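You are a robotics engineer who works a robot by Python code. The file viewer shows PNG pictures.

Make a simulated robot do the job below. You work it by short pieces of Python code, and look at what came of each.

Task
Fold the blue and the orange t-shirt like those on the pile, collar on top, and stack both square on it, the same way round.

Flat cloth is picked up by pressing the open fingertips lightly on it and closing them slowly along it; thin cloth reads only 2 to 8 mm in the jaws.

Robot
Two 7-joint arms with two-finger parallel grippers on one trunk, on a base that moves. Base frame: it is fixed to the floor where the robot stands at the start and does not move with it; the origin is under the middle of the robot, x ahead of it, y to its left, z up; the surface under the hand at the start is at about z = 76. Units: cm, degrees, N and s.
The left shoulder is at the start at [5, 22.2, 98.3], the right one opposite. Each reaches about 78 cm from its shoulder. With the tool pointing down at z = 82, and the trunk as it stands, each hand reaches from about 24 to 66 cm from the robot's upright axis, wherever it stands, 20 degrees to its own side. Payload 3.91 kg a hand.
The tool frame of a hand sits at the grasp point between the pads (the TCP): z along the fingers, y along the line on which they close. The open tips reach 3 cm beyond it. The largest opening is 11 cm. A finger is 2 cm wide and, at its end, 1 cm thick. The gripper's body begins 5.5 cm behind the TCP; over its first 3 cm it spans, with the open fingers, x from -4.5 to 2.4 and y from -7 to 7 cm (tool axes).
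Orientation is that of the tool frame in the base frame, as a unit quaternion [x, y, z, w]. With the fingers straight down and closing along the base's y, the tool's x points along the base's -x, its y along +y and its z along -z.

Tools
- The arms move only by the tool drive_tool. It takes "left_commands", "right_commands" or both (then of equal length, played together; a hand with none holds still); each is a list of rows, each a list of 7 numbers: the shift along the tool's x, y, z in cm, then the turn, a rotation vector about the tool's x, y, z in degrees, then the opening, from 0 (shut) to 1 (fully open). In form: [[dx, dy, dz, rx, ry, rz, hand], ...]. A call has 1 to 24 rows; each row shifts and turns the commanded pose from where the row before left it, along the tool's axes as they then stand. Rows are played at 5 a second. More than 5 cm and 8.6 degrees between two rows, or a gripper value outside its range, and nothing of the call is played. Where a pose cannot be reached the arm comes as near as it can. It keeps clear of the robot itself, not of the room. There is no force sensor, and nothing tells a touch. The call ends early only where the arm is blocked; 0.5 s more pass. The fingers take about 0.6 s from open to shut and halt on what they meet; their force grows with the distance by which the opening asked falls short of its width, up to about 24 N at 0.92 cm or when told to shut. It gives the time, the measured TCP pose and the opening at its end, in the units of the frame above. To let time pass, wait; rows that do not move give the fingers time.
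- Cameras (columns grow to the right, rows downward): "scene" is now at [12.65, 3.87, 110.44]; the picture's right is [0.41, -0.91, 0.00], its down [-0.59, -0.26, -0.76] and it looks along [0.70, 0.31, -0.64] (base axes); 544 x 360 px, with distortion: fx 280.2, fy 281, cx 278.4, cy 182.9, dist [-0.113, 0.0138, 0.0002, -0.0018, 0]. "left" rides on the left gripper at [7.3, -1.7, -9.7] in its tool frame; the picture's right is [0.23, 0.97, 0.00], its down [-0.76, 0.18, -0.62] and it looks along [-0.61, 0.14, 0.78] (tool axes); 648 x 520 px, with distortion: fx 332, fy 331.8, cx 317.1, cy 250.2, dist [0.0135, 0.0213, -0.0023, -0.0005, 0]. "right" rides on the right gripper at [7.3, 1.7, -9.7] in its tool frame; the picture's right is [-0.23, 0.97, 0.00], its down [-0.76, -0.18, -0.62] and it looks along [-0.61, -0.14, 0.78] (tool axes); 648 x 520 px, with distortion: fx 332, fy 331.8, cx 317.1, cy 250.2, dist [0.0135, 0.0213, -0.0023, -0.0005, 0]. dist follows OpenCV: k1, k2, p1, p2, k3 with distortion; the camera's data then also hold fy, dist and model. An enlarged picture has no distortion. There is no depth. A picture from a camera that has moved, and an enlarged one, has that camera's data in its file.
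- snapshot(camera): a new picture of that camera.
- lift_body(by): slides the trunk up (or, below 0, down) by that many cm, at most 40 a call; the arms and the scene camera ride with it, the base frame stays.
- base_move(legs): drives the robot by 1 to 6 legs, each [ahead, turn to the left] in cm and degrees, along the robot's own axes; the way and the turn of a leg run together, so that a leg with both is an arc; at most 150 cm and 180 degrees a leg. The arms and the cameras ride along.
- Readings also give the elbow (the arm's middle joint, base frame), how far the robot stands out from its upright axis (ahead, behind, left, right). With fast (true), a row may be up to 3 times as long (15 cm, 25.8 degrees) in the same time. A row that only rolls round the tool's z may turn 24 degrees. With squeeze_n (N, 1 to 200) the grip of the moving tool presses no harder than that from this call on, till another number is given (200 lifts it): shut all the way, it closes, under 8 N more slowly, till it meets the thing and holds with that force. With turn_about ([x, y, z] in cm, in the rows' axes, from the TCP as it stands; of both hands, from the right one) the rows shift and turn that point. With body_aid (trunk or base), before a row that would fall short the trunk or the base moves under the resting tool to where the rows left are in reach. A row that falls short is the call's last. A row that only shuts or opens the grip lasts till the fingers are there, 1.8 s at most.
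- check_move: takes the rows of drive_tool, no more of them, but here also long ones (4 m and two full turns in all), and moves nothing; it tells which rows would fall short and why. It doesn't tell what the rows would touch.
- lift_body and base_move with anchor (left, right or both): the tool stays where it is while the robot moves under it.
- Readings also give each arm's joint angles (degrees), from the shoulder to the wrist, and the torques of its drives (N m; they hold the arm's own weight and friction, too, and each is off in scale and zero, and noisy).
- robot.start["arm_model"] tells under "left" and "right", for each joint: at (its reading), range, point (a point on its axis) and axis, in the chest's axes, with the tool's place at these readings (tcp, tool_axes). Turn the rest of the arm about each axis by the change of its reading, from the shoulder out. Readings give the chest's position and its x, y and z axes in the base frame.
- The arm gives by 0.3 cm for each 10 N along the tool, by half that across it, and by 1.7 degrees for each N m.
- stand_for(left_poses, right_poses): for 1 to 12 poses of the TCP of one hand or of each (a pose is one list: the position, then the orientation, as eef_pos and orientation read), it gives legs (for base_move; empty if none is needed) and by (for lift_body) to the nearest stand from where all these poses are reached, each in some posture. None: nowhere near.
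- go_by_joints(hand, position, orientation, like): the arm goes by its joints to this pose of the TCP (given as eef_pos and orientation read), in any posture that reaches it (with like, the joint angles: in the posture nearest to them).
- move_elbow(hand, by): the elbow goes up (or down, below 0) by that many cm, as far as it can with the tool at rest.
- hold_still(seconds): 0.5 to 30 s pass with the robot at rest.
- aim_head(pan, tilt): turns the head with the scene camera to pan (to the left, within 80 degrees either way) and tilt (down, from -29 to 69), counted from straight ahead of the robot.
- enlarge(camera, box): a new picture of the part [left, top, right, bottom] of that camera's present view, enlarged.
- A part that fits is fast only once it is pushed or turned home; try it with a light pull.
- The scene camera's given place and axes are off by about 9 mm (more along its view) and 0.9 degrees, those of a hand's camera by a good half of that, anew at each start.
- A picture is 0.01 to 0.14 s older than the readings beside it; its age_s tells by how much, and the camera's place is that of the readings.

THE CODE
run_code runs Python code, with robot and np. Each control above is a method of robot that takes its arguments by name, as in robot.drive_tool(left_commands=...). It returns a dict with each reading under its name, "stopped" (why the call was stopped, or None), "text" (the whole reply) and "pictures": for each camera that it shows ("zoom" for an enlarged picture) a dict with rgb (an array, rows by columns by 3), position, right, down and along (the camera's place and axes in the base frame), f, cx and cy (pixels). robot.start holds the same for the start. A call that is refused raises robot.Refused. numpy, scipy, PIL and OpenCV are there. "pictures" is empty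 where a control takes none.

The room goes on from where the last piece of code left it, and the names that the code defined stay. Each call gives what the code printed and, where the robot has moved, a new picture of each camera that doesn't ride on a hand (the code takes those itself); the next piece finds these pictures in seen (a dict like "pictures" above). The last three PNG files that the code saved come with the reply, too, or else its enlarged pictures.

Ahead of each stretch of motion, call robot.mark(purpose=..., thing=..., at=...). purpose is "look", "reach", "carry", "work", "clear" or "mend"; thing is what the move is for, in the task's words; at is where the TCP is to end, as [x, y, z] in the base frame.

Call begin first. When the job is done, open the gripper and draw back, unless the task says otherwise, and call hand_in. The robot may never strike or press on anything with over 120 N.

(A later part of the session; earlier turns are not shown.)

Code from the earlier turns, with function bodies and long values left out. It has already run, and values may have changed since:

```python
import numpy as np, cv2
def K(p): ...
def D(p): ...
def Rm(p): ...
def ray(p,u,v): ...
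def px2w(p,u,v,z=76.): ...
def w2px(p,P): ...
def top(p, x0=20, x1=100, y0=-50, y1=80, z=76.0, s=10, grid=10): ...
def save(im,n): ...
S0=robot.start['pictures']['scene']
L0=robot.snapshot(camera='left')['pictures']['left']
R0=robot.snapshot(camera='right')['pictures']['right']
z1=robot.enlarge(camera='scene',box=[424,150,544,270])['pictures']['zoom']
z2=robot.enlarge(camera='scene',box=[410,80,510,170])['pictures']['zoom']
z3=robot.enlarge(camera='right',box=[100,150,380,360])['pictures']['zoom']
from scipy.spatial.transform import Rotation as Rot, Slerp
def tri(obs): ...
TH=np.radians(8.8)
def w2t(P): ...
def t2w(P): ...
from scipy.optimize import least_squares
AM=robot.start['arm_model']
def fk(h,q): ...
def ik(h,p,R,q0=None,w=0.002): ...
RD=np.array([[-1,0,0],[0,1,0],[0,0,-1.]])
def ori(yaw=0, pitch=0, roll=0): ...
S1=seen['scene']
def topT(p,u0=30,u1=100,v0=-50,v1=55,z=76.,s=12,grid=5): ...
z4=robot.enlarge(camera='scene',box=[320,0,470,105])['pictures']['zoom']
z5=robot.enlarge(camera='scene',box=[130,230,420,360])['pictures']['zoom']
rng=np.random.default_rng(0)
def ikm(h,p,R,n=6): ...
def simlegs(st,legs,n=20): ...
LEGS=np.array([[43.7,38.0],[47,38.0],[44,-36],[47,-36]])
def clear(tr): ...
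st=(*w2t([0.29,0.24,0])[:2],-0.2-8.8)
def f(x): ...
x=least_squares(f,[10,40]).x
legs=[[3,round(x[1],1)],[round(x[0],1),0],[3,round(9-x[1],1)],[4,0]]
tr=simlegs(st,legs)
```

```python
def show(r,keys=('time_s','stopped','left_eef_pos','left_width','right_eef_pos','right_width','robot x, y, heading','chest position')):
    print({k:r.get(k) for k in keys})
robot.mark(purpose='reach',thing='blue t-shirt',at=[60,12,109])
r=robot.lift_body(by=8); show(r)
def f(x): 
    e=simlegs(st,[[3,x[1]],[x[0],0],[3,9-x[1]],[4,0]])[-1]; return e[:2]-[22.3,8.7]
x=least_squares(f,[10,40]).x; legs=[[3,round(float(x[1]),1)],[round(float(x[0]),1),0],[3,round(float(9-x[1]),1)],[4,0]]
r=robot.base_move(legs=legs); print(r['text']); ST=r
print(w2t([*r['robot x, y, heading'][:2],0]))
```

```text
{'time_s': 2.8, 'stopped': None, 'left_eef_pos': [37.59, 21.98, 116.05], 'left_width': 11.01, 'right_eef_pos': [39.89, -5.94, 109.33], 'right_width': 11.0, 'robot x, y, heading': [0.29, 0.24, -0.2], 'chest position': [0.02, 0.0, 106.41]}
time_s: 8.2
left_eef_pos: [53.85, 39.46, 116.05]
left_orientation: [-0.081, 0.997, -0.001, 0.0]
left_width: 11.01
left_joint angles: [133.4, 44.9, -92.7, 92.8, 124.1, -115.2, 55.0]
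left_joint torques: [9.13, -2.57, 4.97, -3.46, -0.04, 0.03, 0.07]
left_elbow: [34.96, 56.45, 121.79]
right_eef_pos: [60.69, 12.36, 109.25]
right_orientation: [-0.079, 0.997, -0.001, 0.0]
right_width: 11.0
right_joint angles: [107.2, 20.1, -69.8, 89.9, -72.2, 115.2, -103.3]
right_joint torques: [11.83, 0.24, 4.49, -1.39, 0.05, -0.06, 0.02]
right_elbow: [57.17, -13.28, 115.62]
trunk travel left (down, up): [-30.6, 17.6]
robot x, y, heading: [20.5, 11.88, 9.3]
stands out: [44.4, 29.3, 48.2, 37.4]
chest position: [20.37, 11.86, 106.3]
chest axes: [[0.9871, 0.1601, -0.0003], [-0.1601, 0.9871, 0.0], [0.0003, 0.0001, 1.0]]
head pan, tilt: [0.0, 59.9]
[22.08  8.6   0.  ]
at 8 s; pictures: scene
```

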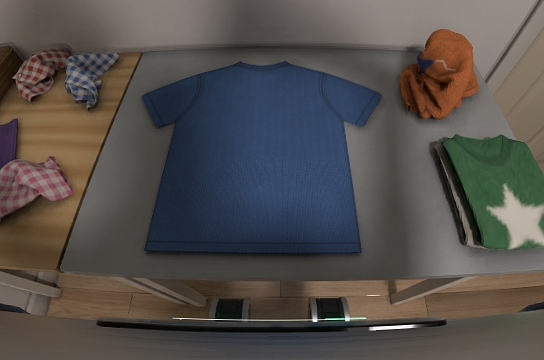

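```python
S2=seen['scene']; print({k:v for k,v in S2.items() if k!='rgb'})
L1=robot.snapshot(camera='left')['pictures']['left']; R1=robot.snapshot(camera='right')['pictures']['right']
save(topT(S2),'ts.png'); save(L1['rgb'],'l.png'); save(R1['rgb'],'r.png')
```

```text
{'position': array([ 31.58,  13.71, 115.6 ]), 'right': array([ 0.16, -0.99,  0.  ]), 'down': array([-0.85, -0.14, -0.5 ]), 'along': array([ 0.49,  0.08, -0.87]), 'f': 280.2, 'cx': 278.4, 'cy': 182.9, 'fy': 281.0, 'dist': array([-0.11,  0.01,  0.  , -0.  ,  0.  ]), 'model': 'radial', 'age_s': 0.038}
at 8 s; pictures: ts.png, l.png, r.png
```

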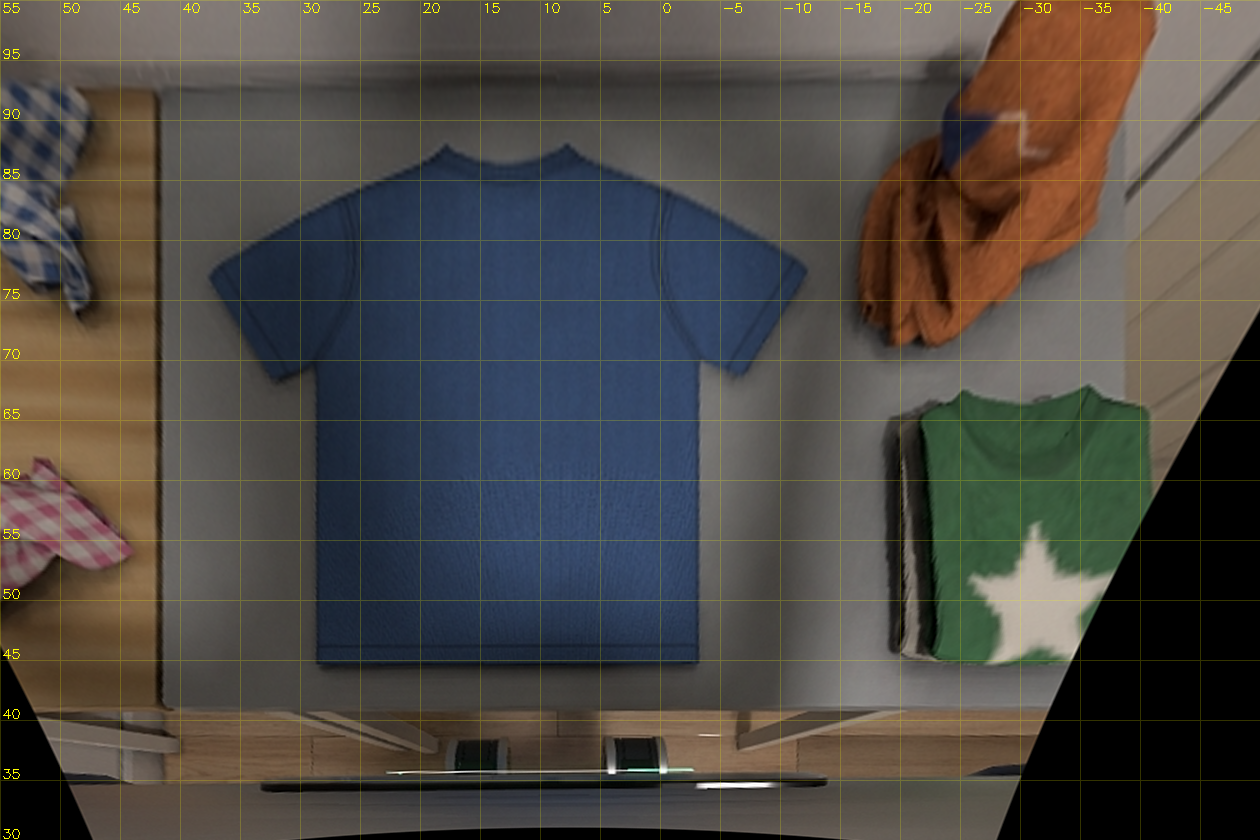

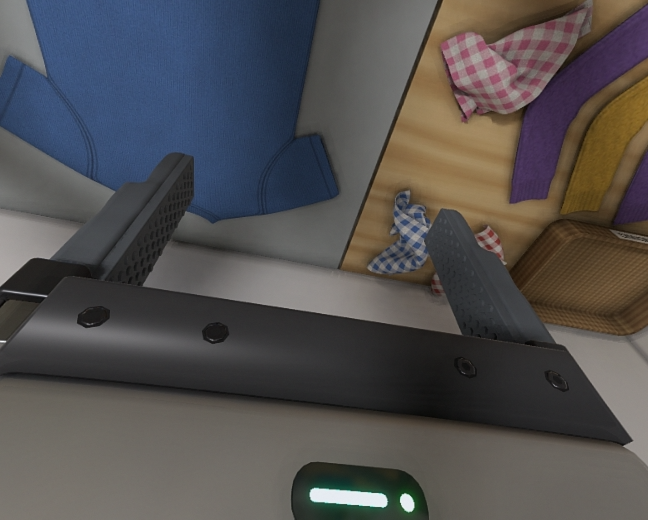

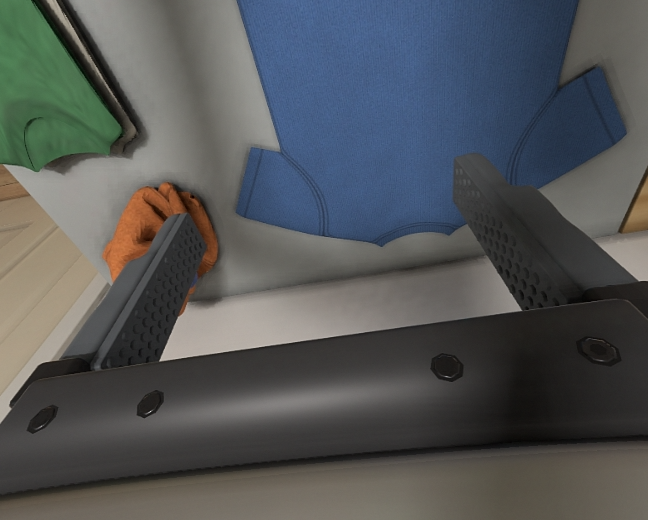

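```python
def bluecont(p):
    im=cv2.resize(p['rgb'],None,fx=4,fy=4,interpolation=cv2.INTER_LINEAR).astype(float)
    b=(im[...,2]-im[...,0])/(im[...,2]+im[...,0]+1)
    m=(b>0.17).astype(np.uint8); m=cv2.morphologyEx(m,cv2.MORPH_OPEN,np.ones((7,7),np.uint8))
    cs,_=cv2.findContours(m,cv2.RETR_EXTERNAL,cv2.CHAIN_APPROX_NONE)
    cs=[c for c in cs if cv2.contourArea(c)>16*800]
    c=np.vstack([c[:,0] for c in cs]).astype(float); return (c[::12]+.5)/4-.5
poly0=np.array([[44.7,28.8],[69.8,28.8],[68.2,32],[77,37.5],[84.2,25.8],[86.6,19],[86.6,6.8],[84.2,-0.5],[77.4,-12.2],[68.7,-6.7],[70,-3.2],[44.7,-3.2]])
segs=[(i,(i+1)%12) for i in range(12) if i!=5]
def pdist(P,poly):
    best=np.full(len(P),1e3)
    for a,b in segs:
        A,Bq=poly[a],poly[b]; d=Bq-A; t=np.clip(((P-A)@d)/(d@d),0,1); e=P-A-t[:,None]*d
        n=np.array([d[1],-d[0]]); s=np.sign(e@n)*np.linalg.norm(e,axis=1); best=np.where(abs(s)<abs(best),s,best)
    return best
def fixcam(p,x):
    q=dict(p); R=Rm(p); U,_,Vt=np.linalg.svd(R); R=U@Vt
    q['position']=np.array(p['position'])+R.T@x[:3]
    R2=Rot.from_rotvec(np.radians(x[3:6])).as_matrix().T@R
    q['right'],q['down'],q['along']=R2; return q
def norm(p,c):
    n=cv2.undistortPointsIter(c.reshape(-1,1,2),K(p),D(p),None,None,(3,50,1e-9))[:,0]; return np.c_[n,np.ones(len(n))]
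def bp(p,n,z):
    d=n@Rm(p); o=np.array(p['position']); return w2t(o+d*((z-o[2])/d[:,2])[:,None])[:,:2]
views=[]
for p,k in [(S0,0),(S1,0),(S2,0),(L0,1),(L1,1),(R0,2),(R1,2)]:
    c=bluecont(p); H,W=p['rgb'].shape[:2]; c=c[(c[:,0]>3)&(c[:,1]>3)&(c[:,0]<W-4)&(c[:,1]<H-4)]
    n=norm(p,c); d=pdist(bp(p,n,76.2),poly0); views.append((p,k,n[abs(d)<2.0]))
def res(x,det=False):
    poly=x[19:43].reshape(-1,2); out=[]
    for i,(p,k,n) in enumerate(views):
        P=bp(fixcam(p,x[6*k:6*k+6]),n,x[18])
        if i in(2,4,6): P=P+x[43:45]
        out.append(pdist(P,poly)/0.1*np.sqrt(25/len(n)))
    if det: return [float(np.median(abs(o))*0.1/np.sqrt(25/len(o))) for o in out]
    pri=np.r_[x[:6]/[.5,.5,.9,.55,.55,.55],x[6:18]/0.32,(x[18]-76.2)/0.6,x[43:45]/0.15,(x[19:43]-poly0.ravel())/3]
    o=np.concatenate(out); o=np.sign(o)*np.sqrt(np.log1p((o/0.5)**2))*0.5
    return np.r_[o,pri]
x0=np.r_[np.zeros(18),76.2,poly0.ravel(),0,0]
s=least_squares(res,x0); X=s.x
print(res(x0,1),res(X,1)); print(X[:18].reshape(3,6),X[18],X[43:]); print(X[19:43].reshape(-1,2))
CAL={'scene':X[:6],'left':X[6:12],'right':X[12:18]}
```

```text
[0.28155002090256787, 1.43150596880151, 0.1372086075706349, 0.41580534607274094, 0.7943044216088175, 0.511444709275449, 0.8208340351927931] [0.033932945320612855, 0.03135864069432144, 0.028281492881333914, 0.017187282754267008, 0.018890900711727904, 0.023066172278395042, 0.032815874766456074]
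[[ 0.16 -0.45 -2.03 -0.13 -0.31  0.35]
 [-0.    0.13 -0.62 -0.44 -0.1   0.15]
 [ 0.4  -0.37  0.43 -0.3  -0.07 -0.34]] 76.14238618235748 [ 0.06 -0.03]
[[ 44.54  29.6 ]
 [ 70.91  29.58]
 [ 69.39  33.44]
 [ 78.76  39.22]
 [ 84.52  28.97]
 [ 89.12  17.72]
 [ 89.16   8.2 ]
 [ 84.4   -3.4 ]
 [ 78.73 -13.27]
 [ 69.34  -7.47]
 [ 70.86  -3.61]
 [ 44.5   -3.55]]
at 8 s; pictures: none, as the robot has not moved
```

```python
def C(p,c): return fixcam(p,CAL[c])
def snap(c): return C(robot.snapshot(camera=c)['pictures'][c],c)
def zoom(c,box): return C(robot.enlarge(camera=c,box=box)['pictures']['zoom'],c)
a,b,c4=C(z1,'scene'),C(z3,'right'),C(z4,'scene'); r1=C(R1,'right'); s2=C(S2,'scene')
for n,o in {'star top':[(a,333,151),(b,316,303),(c4,237,158)],'star left':[(a,256,178),(b,368,214),(c4,172,205)],'neck L':[(a,190,45),(b,486,394),(c4,101,82),(r1,107,155)],'neck R':[(a,343,63),(b,342,435),(c4,238,66),(r1,36,171)],'far L':[(a,148,50),(b,522,358),(c4,63,98),(r1,121,131)],'far R':[(a,432,88),(b,264,433),(c4,311,72)],'near L':[(a,238,256),(b,353,91),(c4,164,291)],'near R':[(b,53,210),(c4,449,245)],'grey nearL':[(a,192,264),(b,390,78),(c4,132,311)],'grey farL':[(a,131,66),(b,531,348),(c4,51,122)]}.items():
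    X_,e=tri(o); print(n,w2t(X_),e)
for n,(p,u,v) in {'tabFR':(C(R0,'right'),102,199),'tabBL':(s2,142,53),'tabFL':(s2,60,272),'tabBR':(C(z2,'scene'),395,178),'tabFm':(s2,330,280.5)}.items(): print(n,w2t(px2w(p,u,v,75.9)))
save(topT(s2,z=76.1),'ts.png'); save(topT(C(S1,'scene'),40,75,-45,-10,z=79,s=24,grid=5),'tp.png')
z=zoom('scene',[410,120,544,260]); save(z['rgb'],'z1.png')
```

```text
star top [ 54.83 -29.52  79.33] [0.12, 0.26, 0.16]
star left [ 50.05 -23.54  80.07] [0.1, 0.16, 0.06]
neck L [ 65.5  -23.92  79.05] [0.17, 0.34, 0.07, 0.22]
neck R [ 65.69 -33.95  79.11] [0.16, 0.23, 0.05, 0.06]
far L [ 63.13 -20.45  79.46] [0.09, 0.2, 0.05, 0.08]
far R [ 63.55 -38.36  79.34] [0.19, 0.19, 0.02]
near L [ 44.37 -21.5   78.96] [0.16, 0.2, 0.11]
near R [ 44.39 -38.08  79.69] [0.15, 0.15]
grey nearL [ 45.28 -20.38  76.81] [0.07, 0.2, 0.13]
grey farL [ 64.85 -20.5   76.86] [0.18, 0.18, 0.02]
tabFR [ 41.06 -40.16  75.9 ]
tabBL [94.58 43.64 75.9 ]
tabFL [40.62 43.13 75.9 ]
tabBR [ 95.04 -40.6   75.9 ]
tabFm [40.41  1.42 75.9 ]
at 8 s; pictures: ts.png, tp.png, z1.png
```

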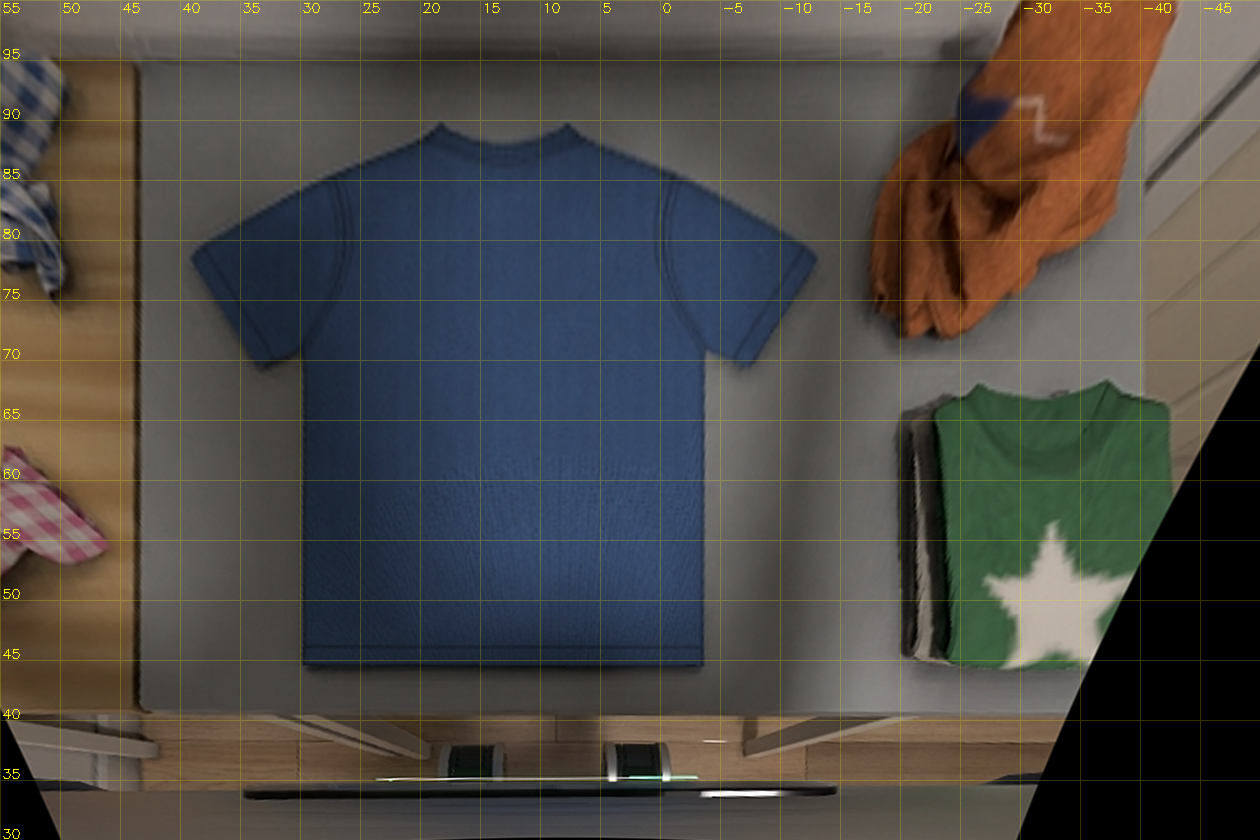

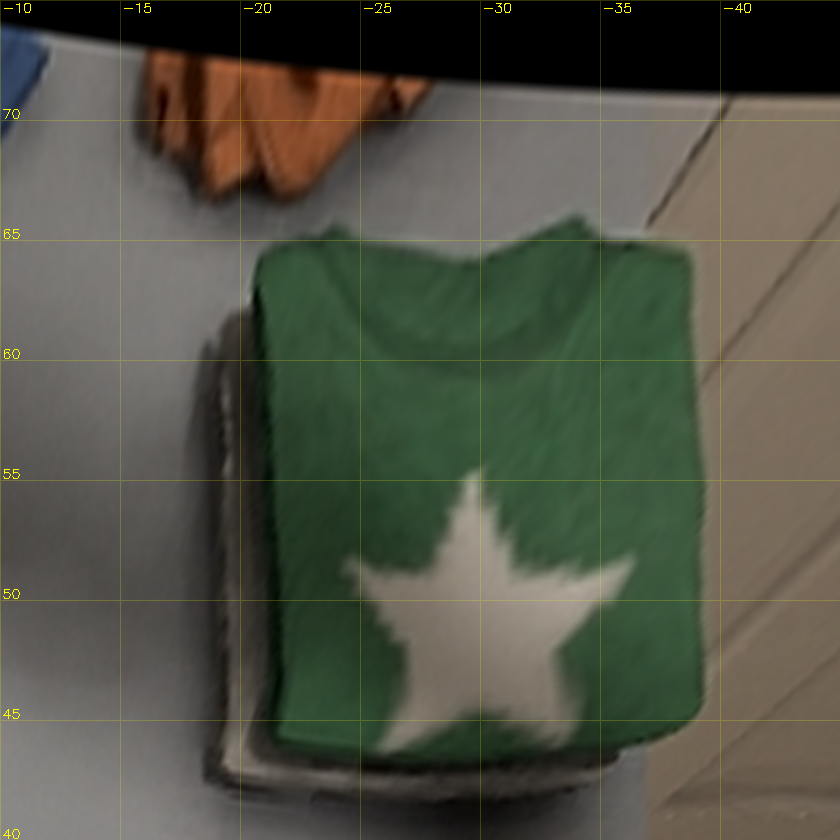

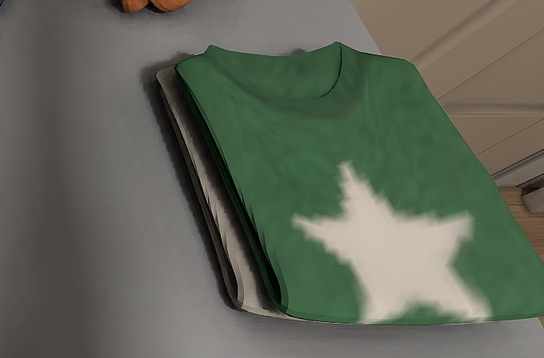

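```python
from scipy.interpolate import PchipInterpolator, CubicHermiteSpline
RT=Rot.from_euler('z',TH).as_matrix()
TZ=75.9
def pose_w(k):
    # k=[u,v,z of the fingertip centre, yaw,pitch,roll, opening cm] in the table frame -> TCP, R in the base frame
    R=RT@ori(*k[3:6]); return t2w(np.array(k[:3],float))-3*R[:,2],R
def key_from(p,R,w,near=None):
    Rt=RT.T@R; M=Rt@RD.T; a=Rot.from_matrix(M).as_euler('ZXY',degrees=True)
    yaw=a[0]
    if near is not None: yaw+=360*round((near[3]-yaw)/360)
    return np.r_[w2t(p+3*R[:,2]),yaw,-a[2],a[1],w]
def meas(r,h,near=None):
    return key_from(np.array(r[h+'_eef_pos']),Rot.from_quat(r[h+'_orientation']).as_matrix(),r[h+'_width'],near)
CMD={h:meas(ST,h) for h in('left','right')}
def path(k0,keys):
    # keys: list of (row index, key); smooth, starts and ends at rest
    t=np.array([0]+[a for a,_ in keys],float); Y=np.array([k0]+[b for _,b in keys],float)
    d=PchipInterpolator(t,Y).derivative()(t); m0=(Y[1]-Y[0])/(t[1]-t[0]); m1=(Y[-1]-Y[-2])/(t[-1]-t[-2]); d[0]=0.5*m0; d[-1]=0.3*m1
    return list(CubicHermiteSpline(t,Y,d)(np.arange(1,t[-1]+1)))
def rows(k0,ks):
    p,R=pose_w(k0); out=[]
    for k in ks:
        p2,R2=pose_w(k); out.append([*map(float,R.T@(p2-p)),*map(float,Rot.from_matrix(R.T@R2).as_rotvec(degrees=True)),float(np.clip(k[6]/11,0,1))]); p,R=p2,R2
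    return out
def mk(L,Rr):
    a={}
    if L is not None: a['left_commands']=rows(CMD['left'],L)
    if Rr is not None: a['right_commands']=rows(CMD['right'],Rr)
    return a
def chk(L=None,Rr=None):
    a=mk(L,Rr)
    for k,v in a.items():
        v=np.array(v); print(k,len(v),'max step',np.linalg.norm(v[:,:3],axis=1).max().round(2),np.linalg.norm(v[:,3:6],axis=1).max().round(2))
    print(robot.check_move(**a)['text'])
LOG=[]
def go(L=None,Rr=None,sync=False,**kw):
    global ST
    r=robot.drive_tool(**mk(L,Rr),**kw); ST=r; LOG.append({k:v for k,v in r.items() if k!='pictures'})
    for h,ks in(('left',L),('right',Rr)):
        if ks is not None:
            CMD[h]=np.array(ks[-1],float); m=meas(r,h,CMD[h]); print(h,'cmd',CMD[h],'is',m,'tq',np.array(r[h+'_joint torques']))
            if sync: CMD[h][:6]=m[:6]
    print('t',r['time_s'],'stopped',r['stopped'],'chest z',r['chest position'][2])
    if r['stopped']: print(r['text'])
    return r
def mark(purpose,thing,k): robot.mark(purpose=purpose,thing=thing,at=[round(float(a),1) for a in pose_w(k)[0]])
print(CMD)
gL=np.array([76.5,35.2,TZ+3,0,0,0,4.2]); gR=np.array([46.6,27.3,TZ+3,0,0,0,3.8])
pL=path(CMD['left'],[(9,[73.5,34.6,88,0,0,0,5]),(13,gL)]); pR=path(CMD['right'],[(9,[48,23.5,86,0,0,0,4.6]),(13,gR)])
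chk(pL,pR)
```

```text
{'left': array([ 59.25,  30.75, 113.05,   0.49,  -0.01,  -0.11,  11.01]), 'right': array([ 61.87,   2.92, 106.25,   0.26,  -0.01,  -0.11,  11.  ])}
left_commands 13 max step 3.81 0.08
right_commands 13 max step 4.32 0.04
every row is in reach
at 8 s; pictures: scene
```

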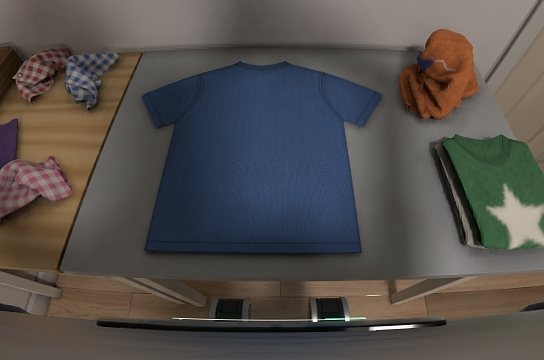

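```python
mark('reach','blue t-shirt',gL)
go(pL,pR)
def hands(tag=''):
    global PL,PR
    PL=snap('left'); PR=snap('right')
    save(np.hstack([PL['rgb'][::-1,::-1],PR['rgb'][::-1,::-1]]),'h.png')
hands()
save(np.hstack([topT(PL,68,88,24,44,z=76.1,s=30,grid=2),topT(PR,40,60,16,36,z=76.1,s=30,grid=2)]),'t.png')
```

```text
left cmd [76.5 35.2 78.9  0.   0.   0.   4.2] is [76.56 35.33 78.89 -0.08  0.12  0.11  4.23] tq [14.22  0.04  5.75 -1.5  -0.09  0.11  0.06]
right cmd [46.6 27.3 78.9  0.   0.   0.   3.8] is [46.63 27.45 79.04  0.03 -0.22  0.13  3.83] tq [ 9.33  1.12  5.42 -1.07  0.05 -0.06 -0.05]
t 11.5 stopped None chest z 106.29
at 12 s; pictures: scene, h.png, t.png
```

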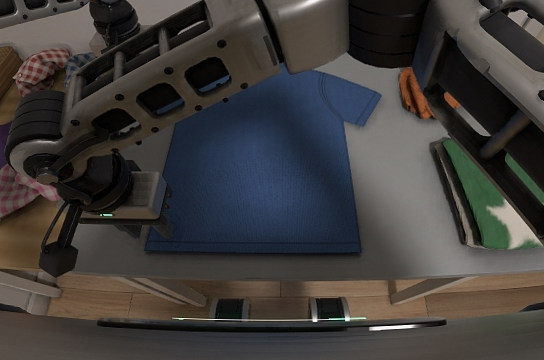

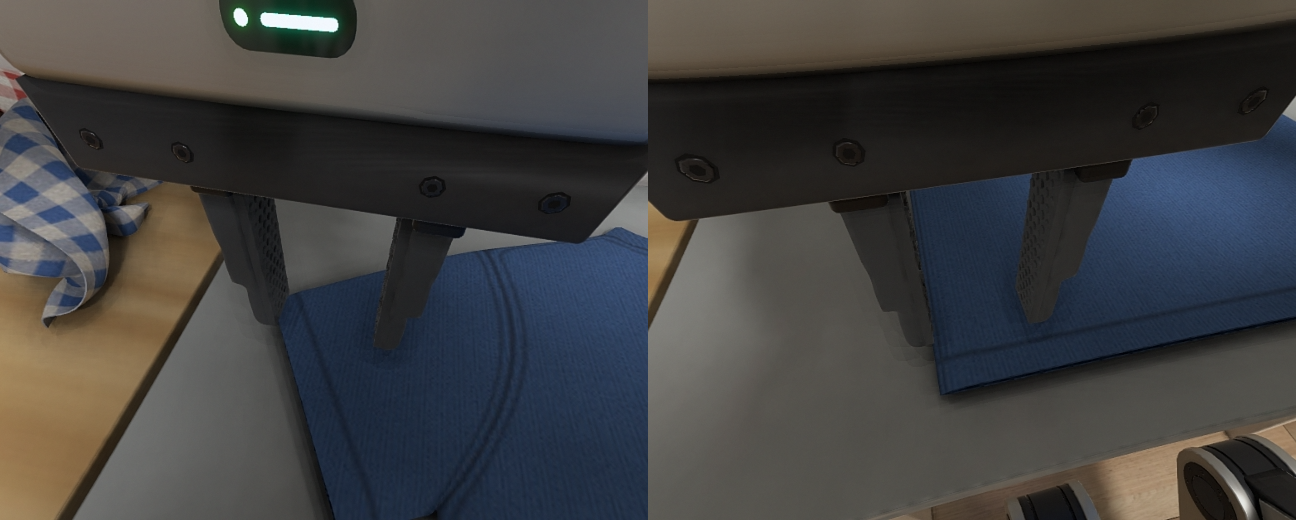

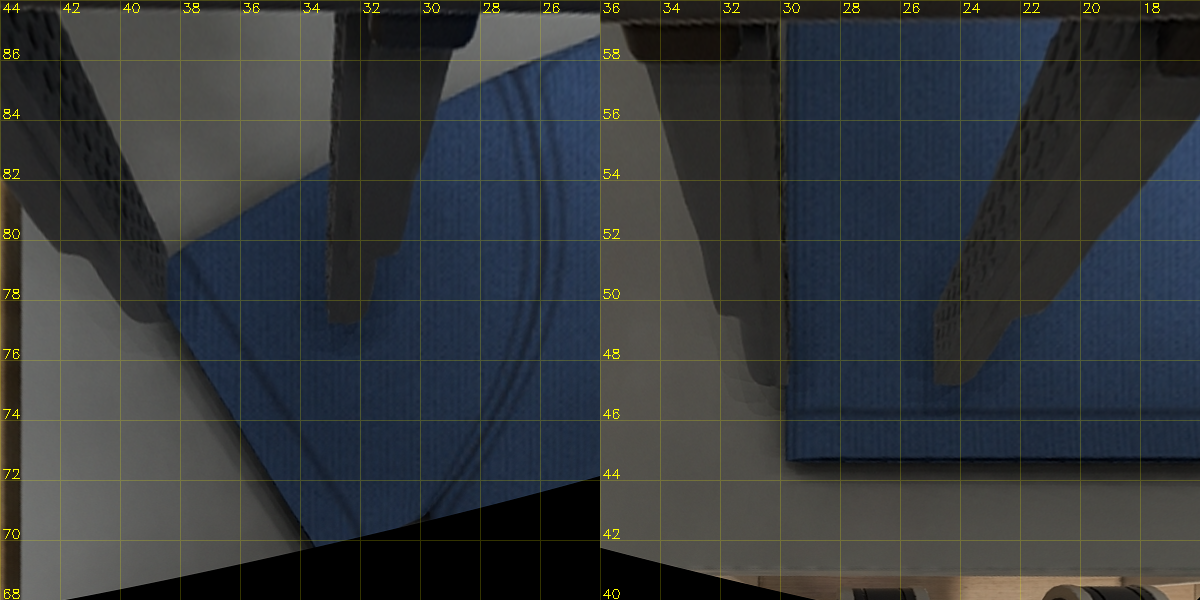

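```python
gL=np.array([76.8,34.8,75.9,0,0,0,4.2]); gR=np.array([46.6,27.25,75.8,0,0,0,3.8])
mark('reach','blue t-shirt',gL)
go(path(CMD['left'],[(4,gL)]),path(CMD['right'],[(4,gR)]))
hands()
```

```text
left cmd [76.8 34.8 75.9  0.   0.   0.   4.2] is [76.74 34.8  76.33 -0.08  0.25  0.21  4.23] tq [12.06 -0.85  4.61 -0.92  0.1   0.27  0.1 ]
right cmd [46.6  27.25 75.8   0.    0.    0.    3.8 ] is [46.59 27.38 76.25  0.03 -0.11  0.12  3.83] tq [ 8.08 -0.79  2.53 -0.66  0.06 -0.19 -0.02]
t 12.7 stopped None chest z 106.17
at 13 s; pictures: scene, h.png
```

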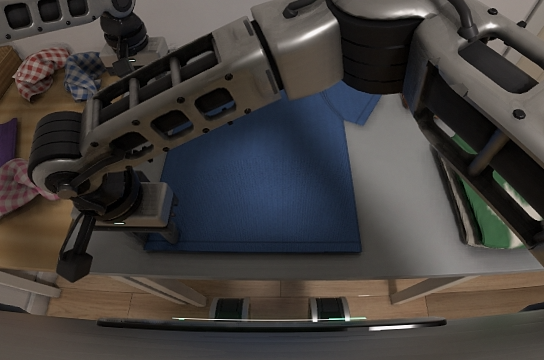

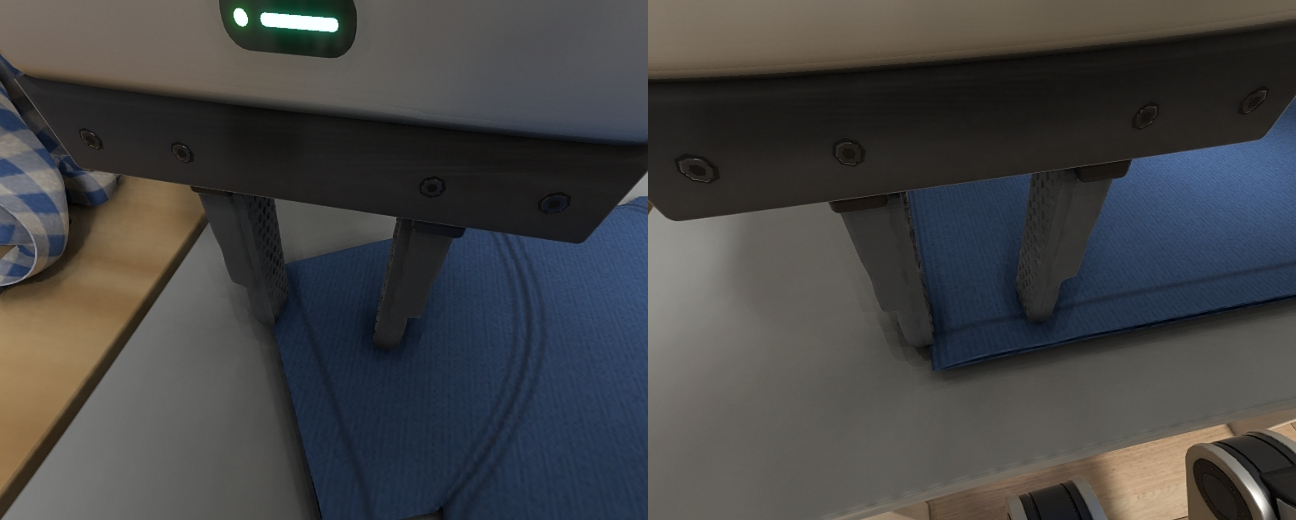

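```python
def pinch(h,side,n=7,z=None,wend=0.6,hold=2):
    # side: +1 keeps the +y(tool) finger still, -1 the other, 0 closes about the middle
    k0=CMD[h].copy(); y=ori(*k0[3:6])[:,1]; out=[]
    for i in range(1,n+1):
        k=k0.copy(); k[6]=k0[6]*(1-i/n); k[:3]+=side*y*(k0[6]-max(k[6],wend))/2
        if z is not None: k[2]=k0[2]+(z-k0[2])*min(1,i/2)
        out.append(k)
    return out+[out[-1]]*hold
mark('reach','blue t-shirt',CMD['left'])
go(pinch('left',-1,z=76.0),pinch('right',-1,z=75.95))
hands()
zl=zoom('left',[200,130,460,340]); zr=zoom('right',[190,130,450,340]); save(np.hstack([zl['rgb'][::-1,::-1],zr['rgb'][::-1,::-1]]),'z.png')
```

```text
left cmd [76.8 33.  76.   0.   0.   0.   0. ] is [76.9  33.06 76.31  0.38  0.34 -0.03  0.38] tq [12.33 -0.53  4.73 -1.31  0.05  0.17  0.07]
right cmd [46.6  25.65 75.95  0.    0.    0.    0.  ] is [46.49 25.85 76.16  0.38  0.14  0.33  0.6 ] tq [ 8.23 -0.12  3.33 -0.44  0.21  0.16  0.03]
t 19.9 stopped None chest z 106.15
at 20 s; pictures: scene, h.png, z.png
```

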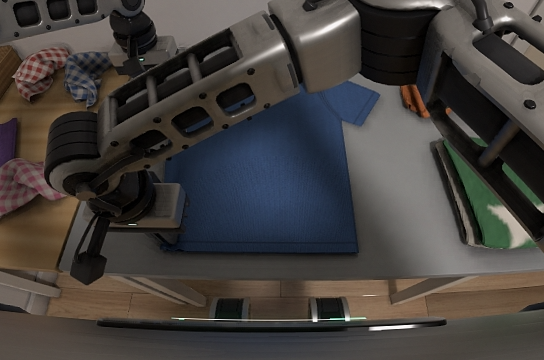

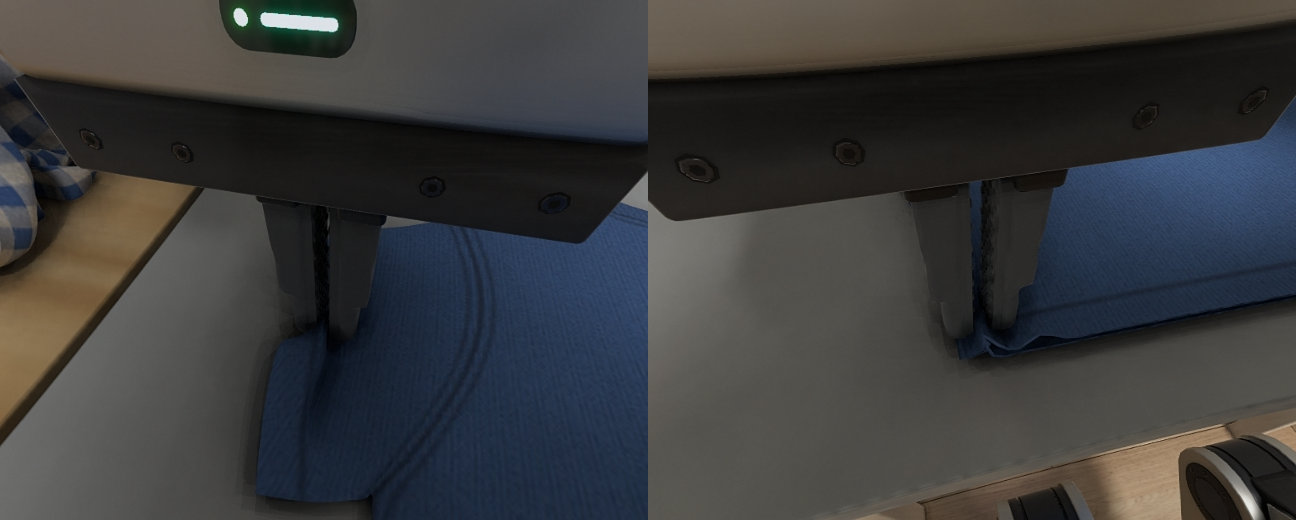

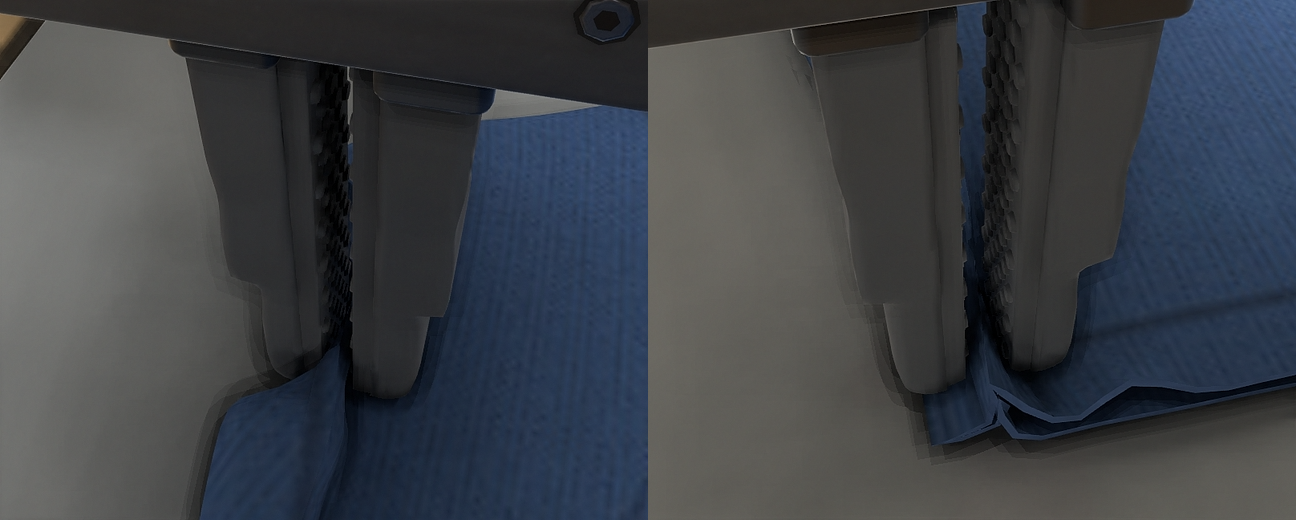

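```python
def arc(k0,k1,hgt,n,r0=0.25):
    out=[]; k0=np.array(k0,float); k1=np.array(k1,float)
    for i in range(1,n+1):
        t=i/n; s=0.65*t+0.35*(3*t*t-2*t**3); a=np.pi*s
        k=k0+(k1-k0)*(1-np.cos(a))/2; k[2]=k0[2]+(k1[2]-k0[2])*s+hgt*np.sin(a)
        g=np.clip((t-r0)/(1-r0),0,1); g=0.6*g+0.4*(3*g*g-2*g**3); k[3:6]=k0[3:6]+(k1[3:6]-k0[3:6])*g
        out.append(k)
    return out
eL=np.array([76.8,11.8,77.6,0,15,35,0]); eR=np.array([46.6,18.8,77.4,0,0,40,0])
pL=arc(CMD['left'],eL,8.8,15); pR=arc(CMD['right'],eR,3.2,15)
chk(pL,pR)
```

```text
left_commands 15 max step 2.78 4.06
right_commands 15 max step 1.05 4.26
every row is in reach
at 20 s; pictures: scene
```

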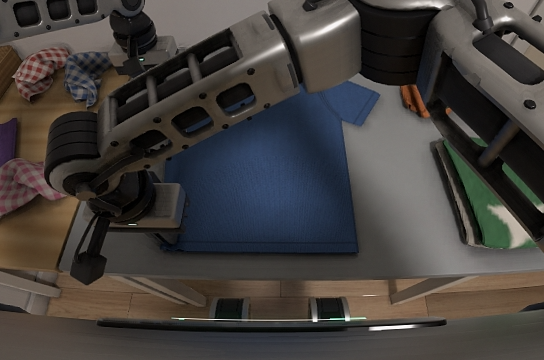

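```python
mark('work','blue t-shirt',eL)
go(pL,pR)
hands()
s=snap('scene')
save(np.hstack([topT(PL,62,92,2,32,z=76.5,s=20,grid=2),topT(PR,40,70,2,32,z=76.5,s=20,grid=2)]),'t.png')
save(topT(s,38,95,-20,42,z=76.4,s=16),'ts.png')
```

```text
left cmd [76.8 11.8 77.6  0.  15.  35.   0. ] is [76.92 11.77 77.55  0.01 15.12 35.15  0.34] tq [14.19  0.31  3.13 -2.37 -0.51 -0.19  0.08]
right cmd [46.6 18.8 77.4  0.   0.  40.   0. ] is [46.74 18.84 77.54 -0.14 -0.01 40.1   0.42] tq [ 9.65 -1.1   4.55  1.65 -0.02 -0.56  0.02]
t 23.3 stopped None chest z 106.44
at 23 s; pictures: scene, h.png, t.png, ts.png
```

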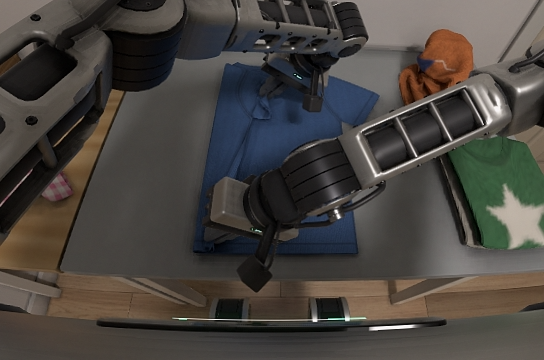

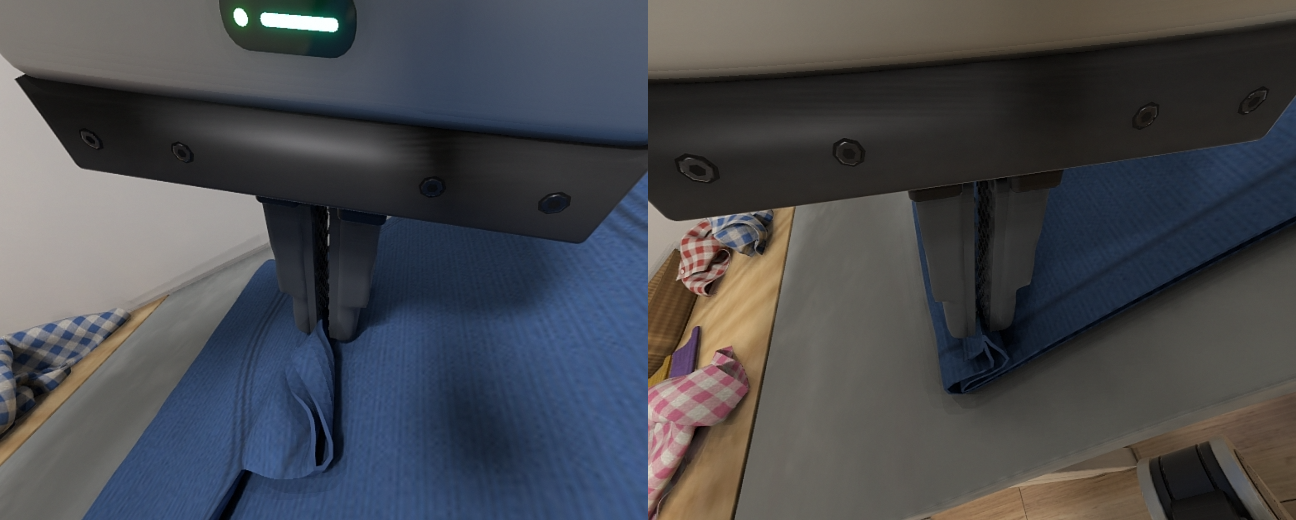

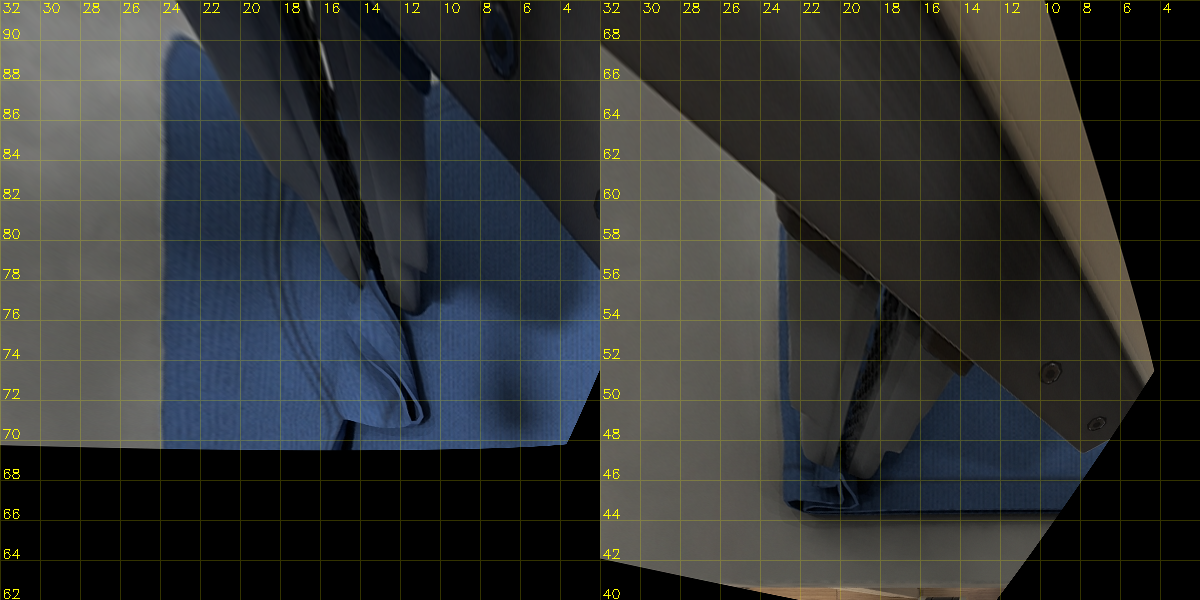

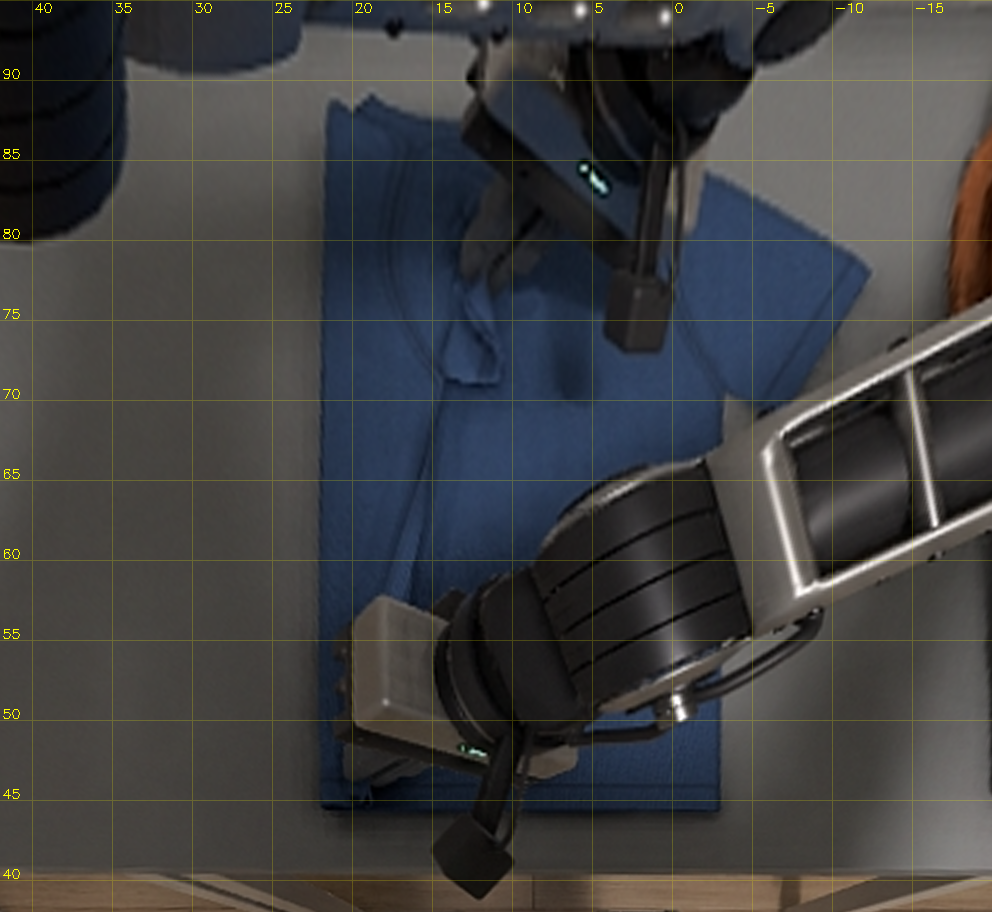

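```python
pL=path(CMD['left'],[(3,[76.8,11.0,77.6,0,12,13,1.6]),(7,[76.6,6.8,77.7,0,6,0,1.6]),(11,[73,4.5,84,0,0,0,3.0])])
pR=path(CMD['right'],[(3,[46.6,18.1,77.5,0,0,17,1.6]),(7,[46.6,14.3,77.6,0,0,0,1.6]),(11,[47.5,8,83,0,0,0,3.0])])
chk(pL,pR)
mark('clear','blue t-shirt',pL[-1])
go(pL,pR)
hands()
s=snap('scene'); save(topT(s,38,95,-20,42,z=76.4,s=16),'ts.png')
```

```text
left_commands 11 max step 2.46 8.82
right_commands 11 max step 2.62 8.99
every row is in reach
Traceback (most recent call last):
  File "code20", line 6, in <module>
    go(pL,pR)
    ~~^^^^^^^
  File "code14", line 39, in go
    r=robot.drive_tool(**mk(L,Rr),**kw); ST=r; LOG.append({k:v for k,v in r.items() if k!='pictures'})
Refused: row 2 steps farther than a row can; nothing moved
at 23 s; pictures: scene
```

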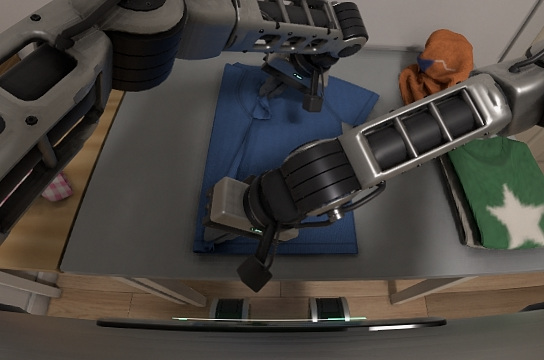

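```python
pL=path(CMD['left'],[(4,[76.8,11.0,77.6,0,12,13,1.6]),(8,[76.6,6.8,77.7,0,6,0,1.6]),(12,[73,4.5,84,0,0,0,3.0])])
pR=path(CMD['right'],[(4,[46.6,18.1,77.5,0,0,17,1.6]),(8,[46.6,14.3,77.6,0,0,0,1.6]),(12,[47.5,8,83,0,0,0,3.0])])
mark('clear','blue t-shirt',pL[-1])
go(pL,pR)
hands()
s=snap('scene'); save(topT(s,38,95,-20,42,z=76.4,s=16),'ts.png')
```

```text
left cmd [73.   4.5 84.   0.   0.   0.   3. ] is [72.96  4.57 84.04  0.26  0.34 -0.03  2.96] tq [14.02  0.21  5.7  -1.29  0.   -0.03  0.03]
right cmd [47.5  8.  83.   0.   0.   0.   3. ] is [47.46  8.09 83.07  0.03 -0.21  0.25  3.01] tq [ 9.89 -0.17  4.96 -0.98  0.13  0.    0.04]
t 26.2 stopped None chest z 106.43
at 26 s; pictures: scene, h.png, ts.png
```

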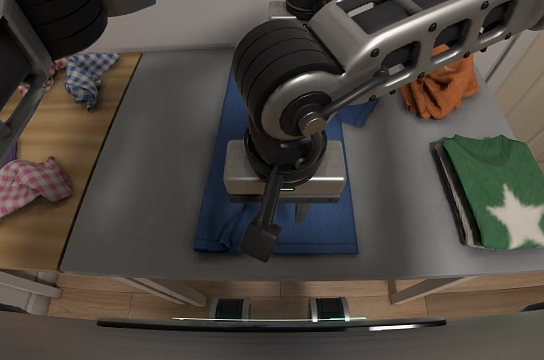

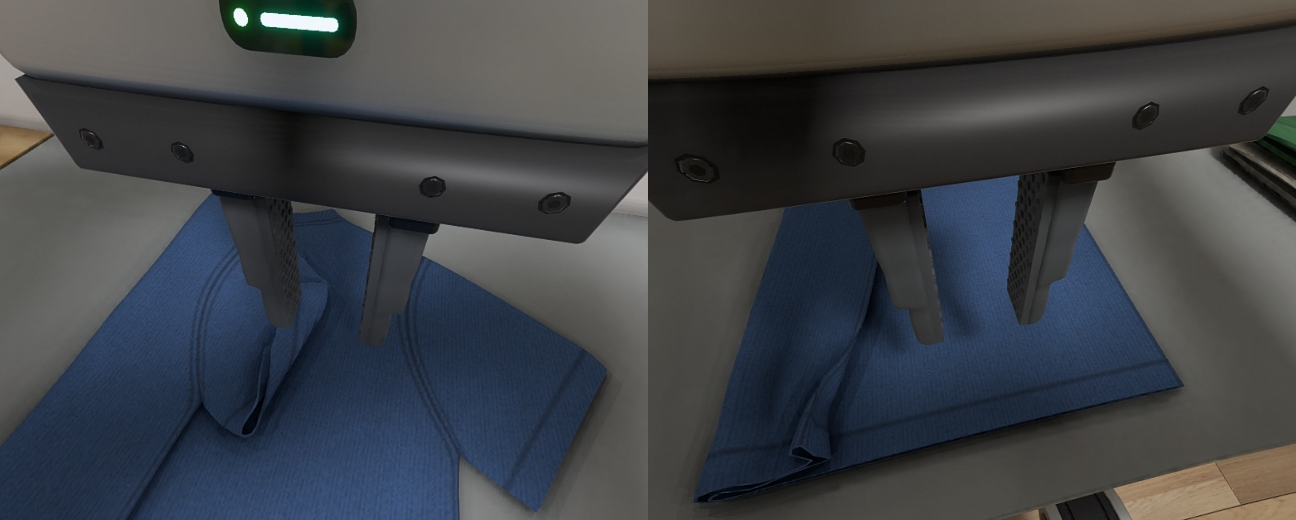

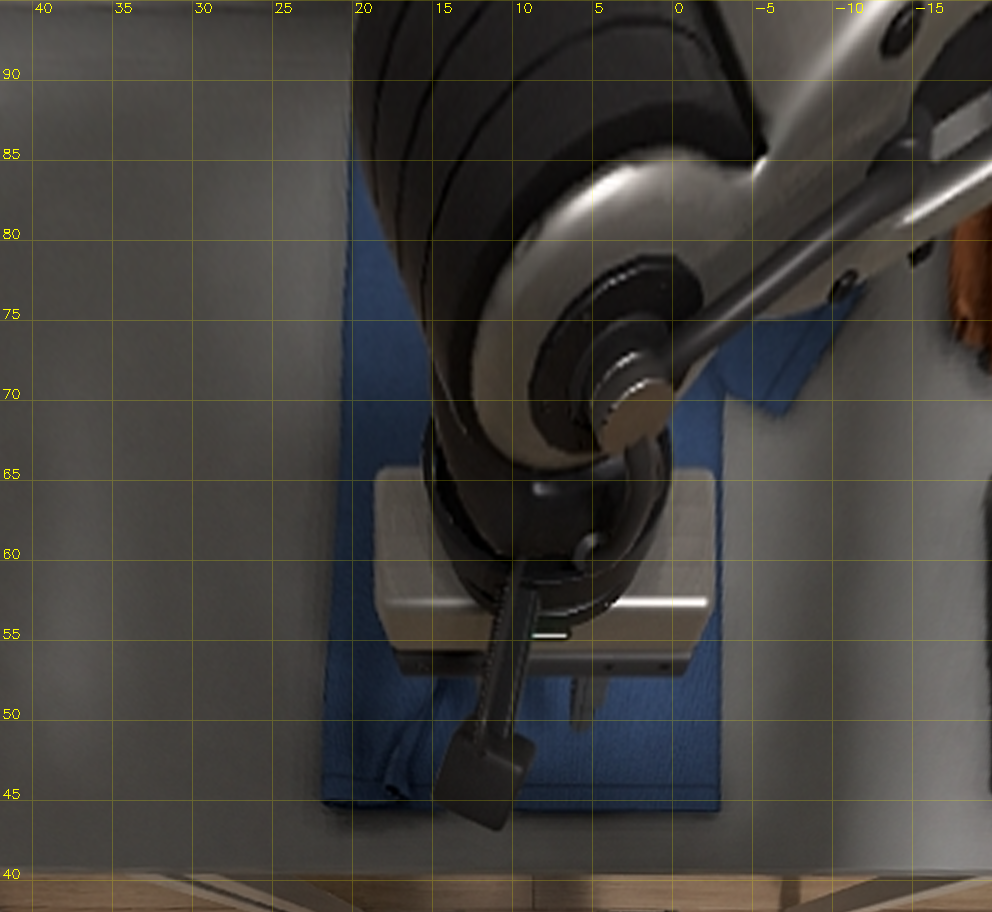

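```python
zl=zoom('left',[260,40,520,340]); zr=zoom('right',[380,0,640,280]); save(np.hstack([zl['rgb'][::-1,::-1],zr['rgb'][::-1,::-1]]),'z.png')
save(np.hstack([topT(PL,62,92,-16,26,z=76.6,s=18,grid=2),topT(PR,40,70,-8,26,z=76.6,s=18,grid=2)]),'t.png')
```

```text
at 26 s; pictures: z.png, t.png
```

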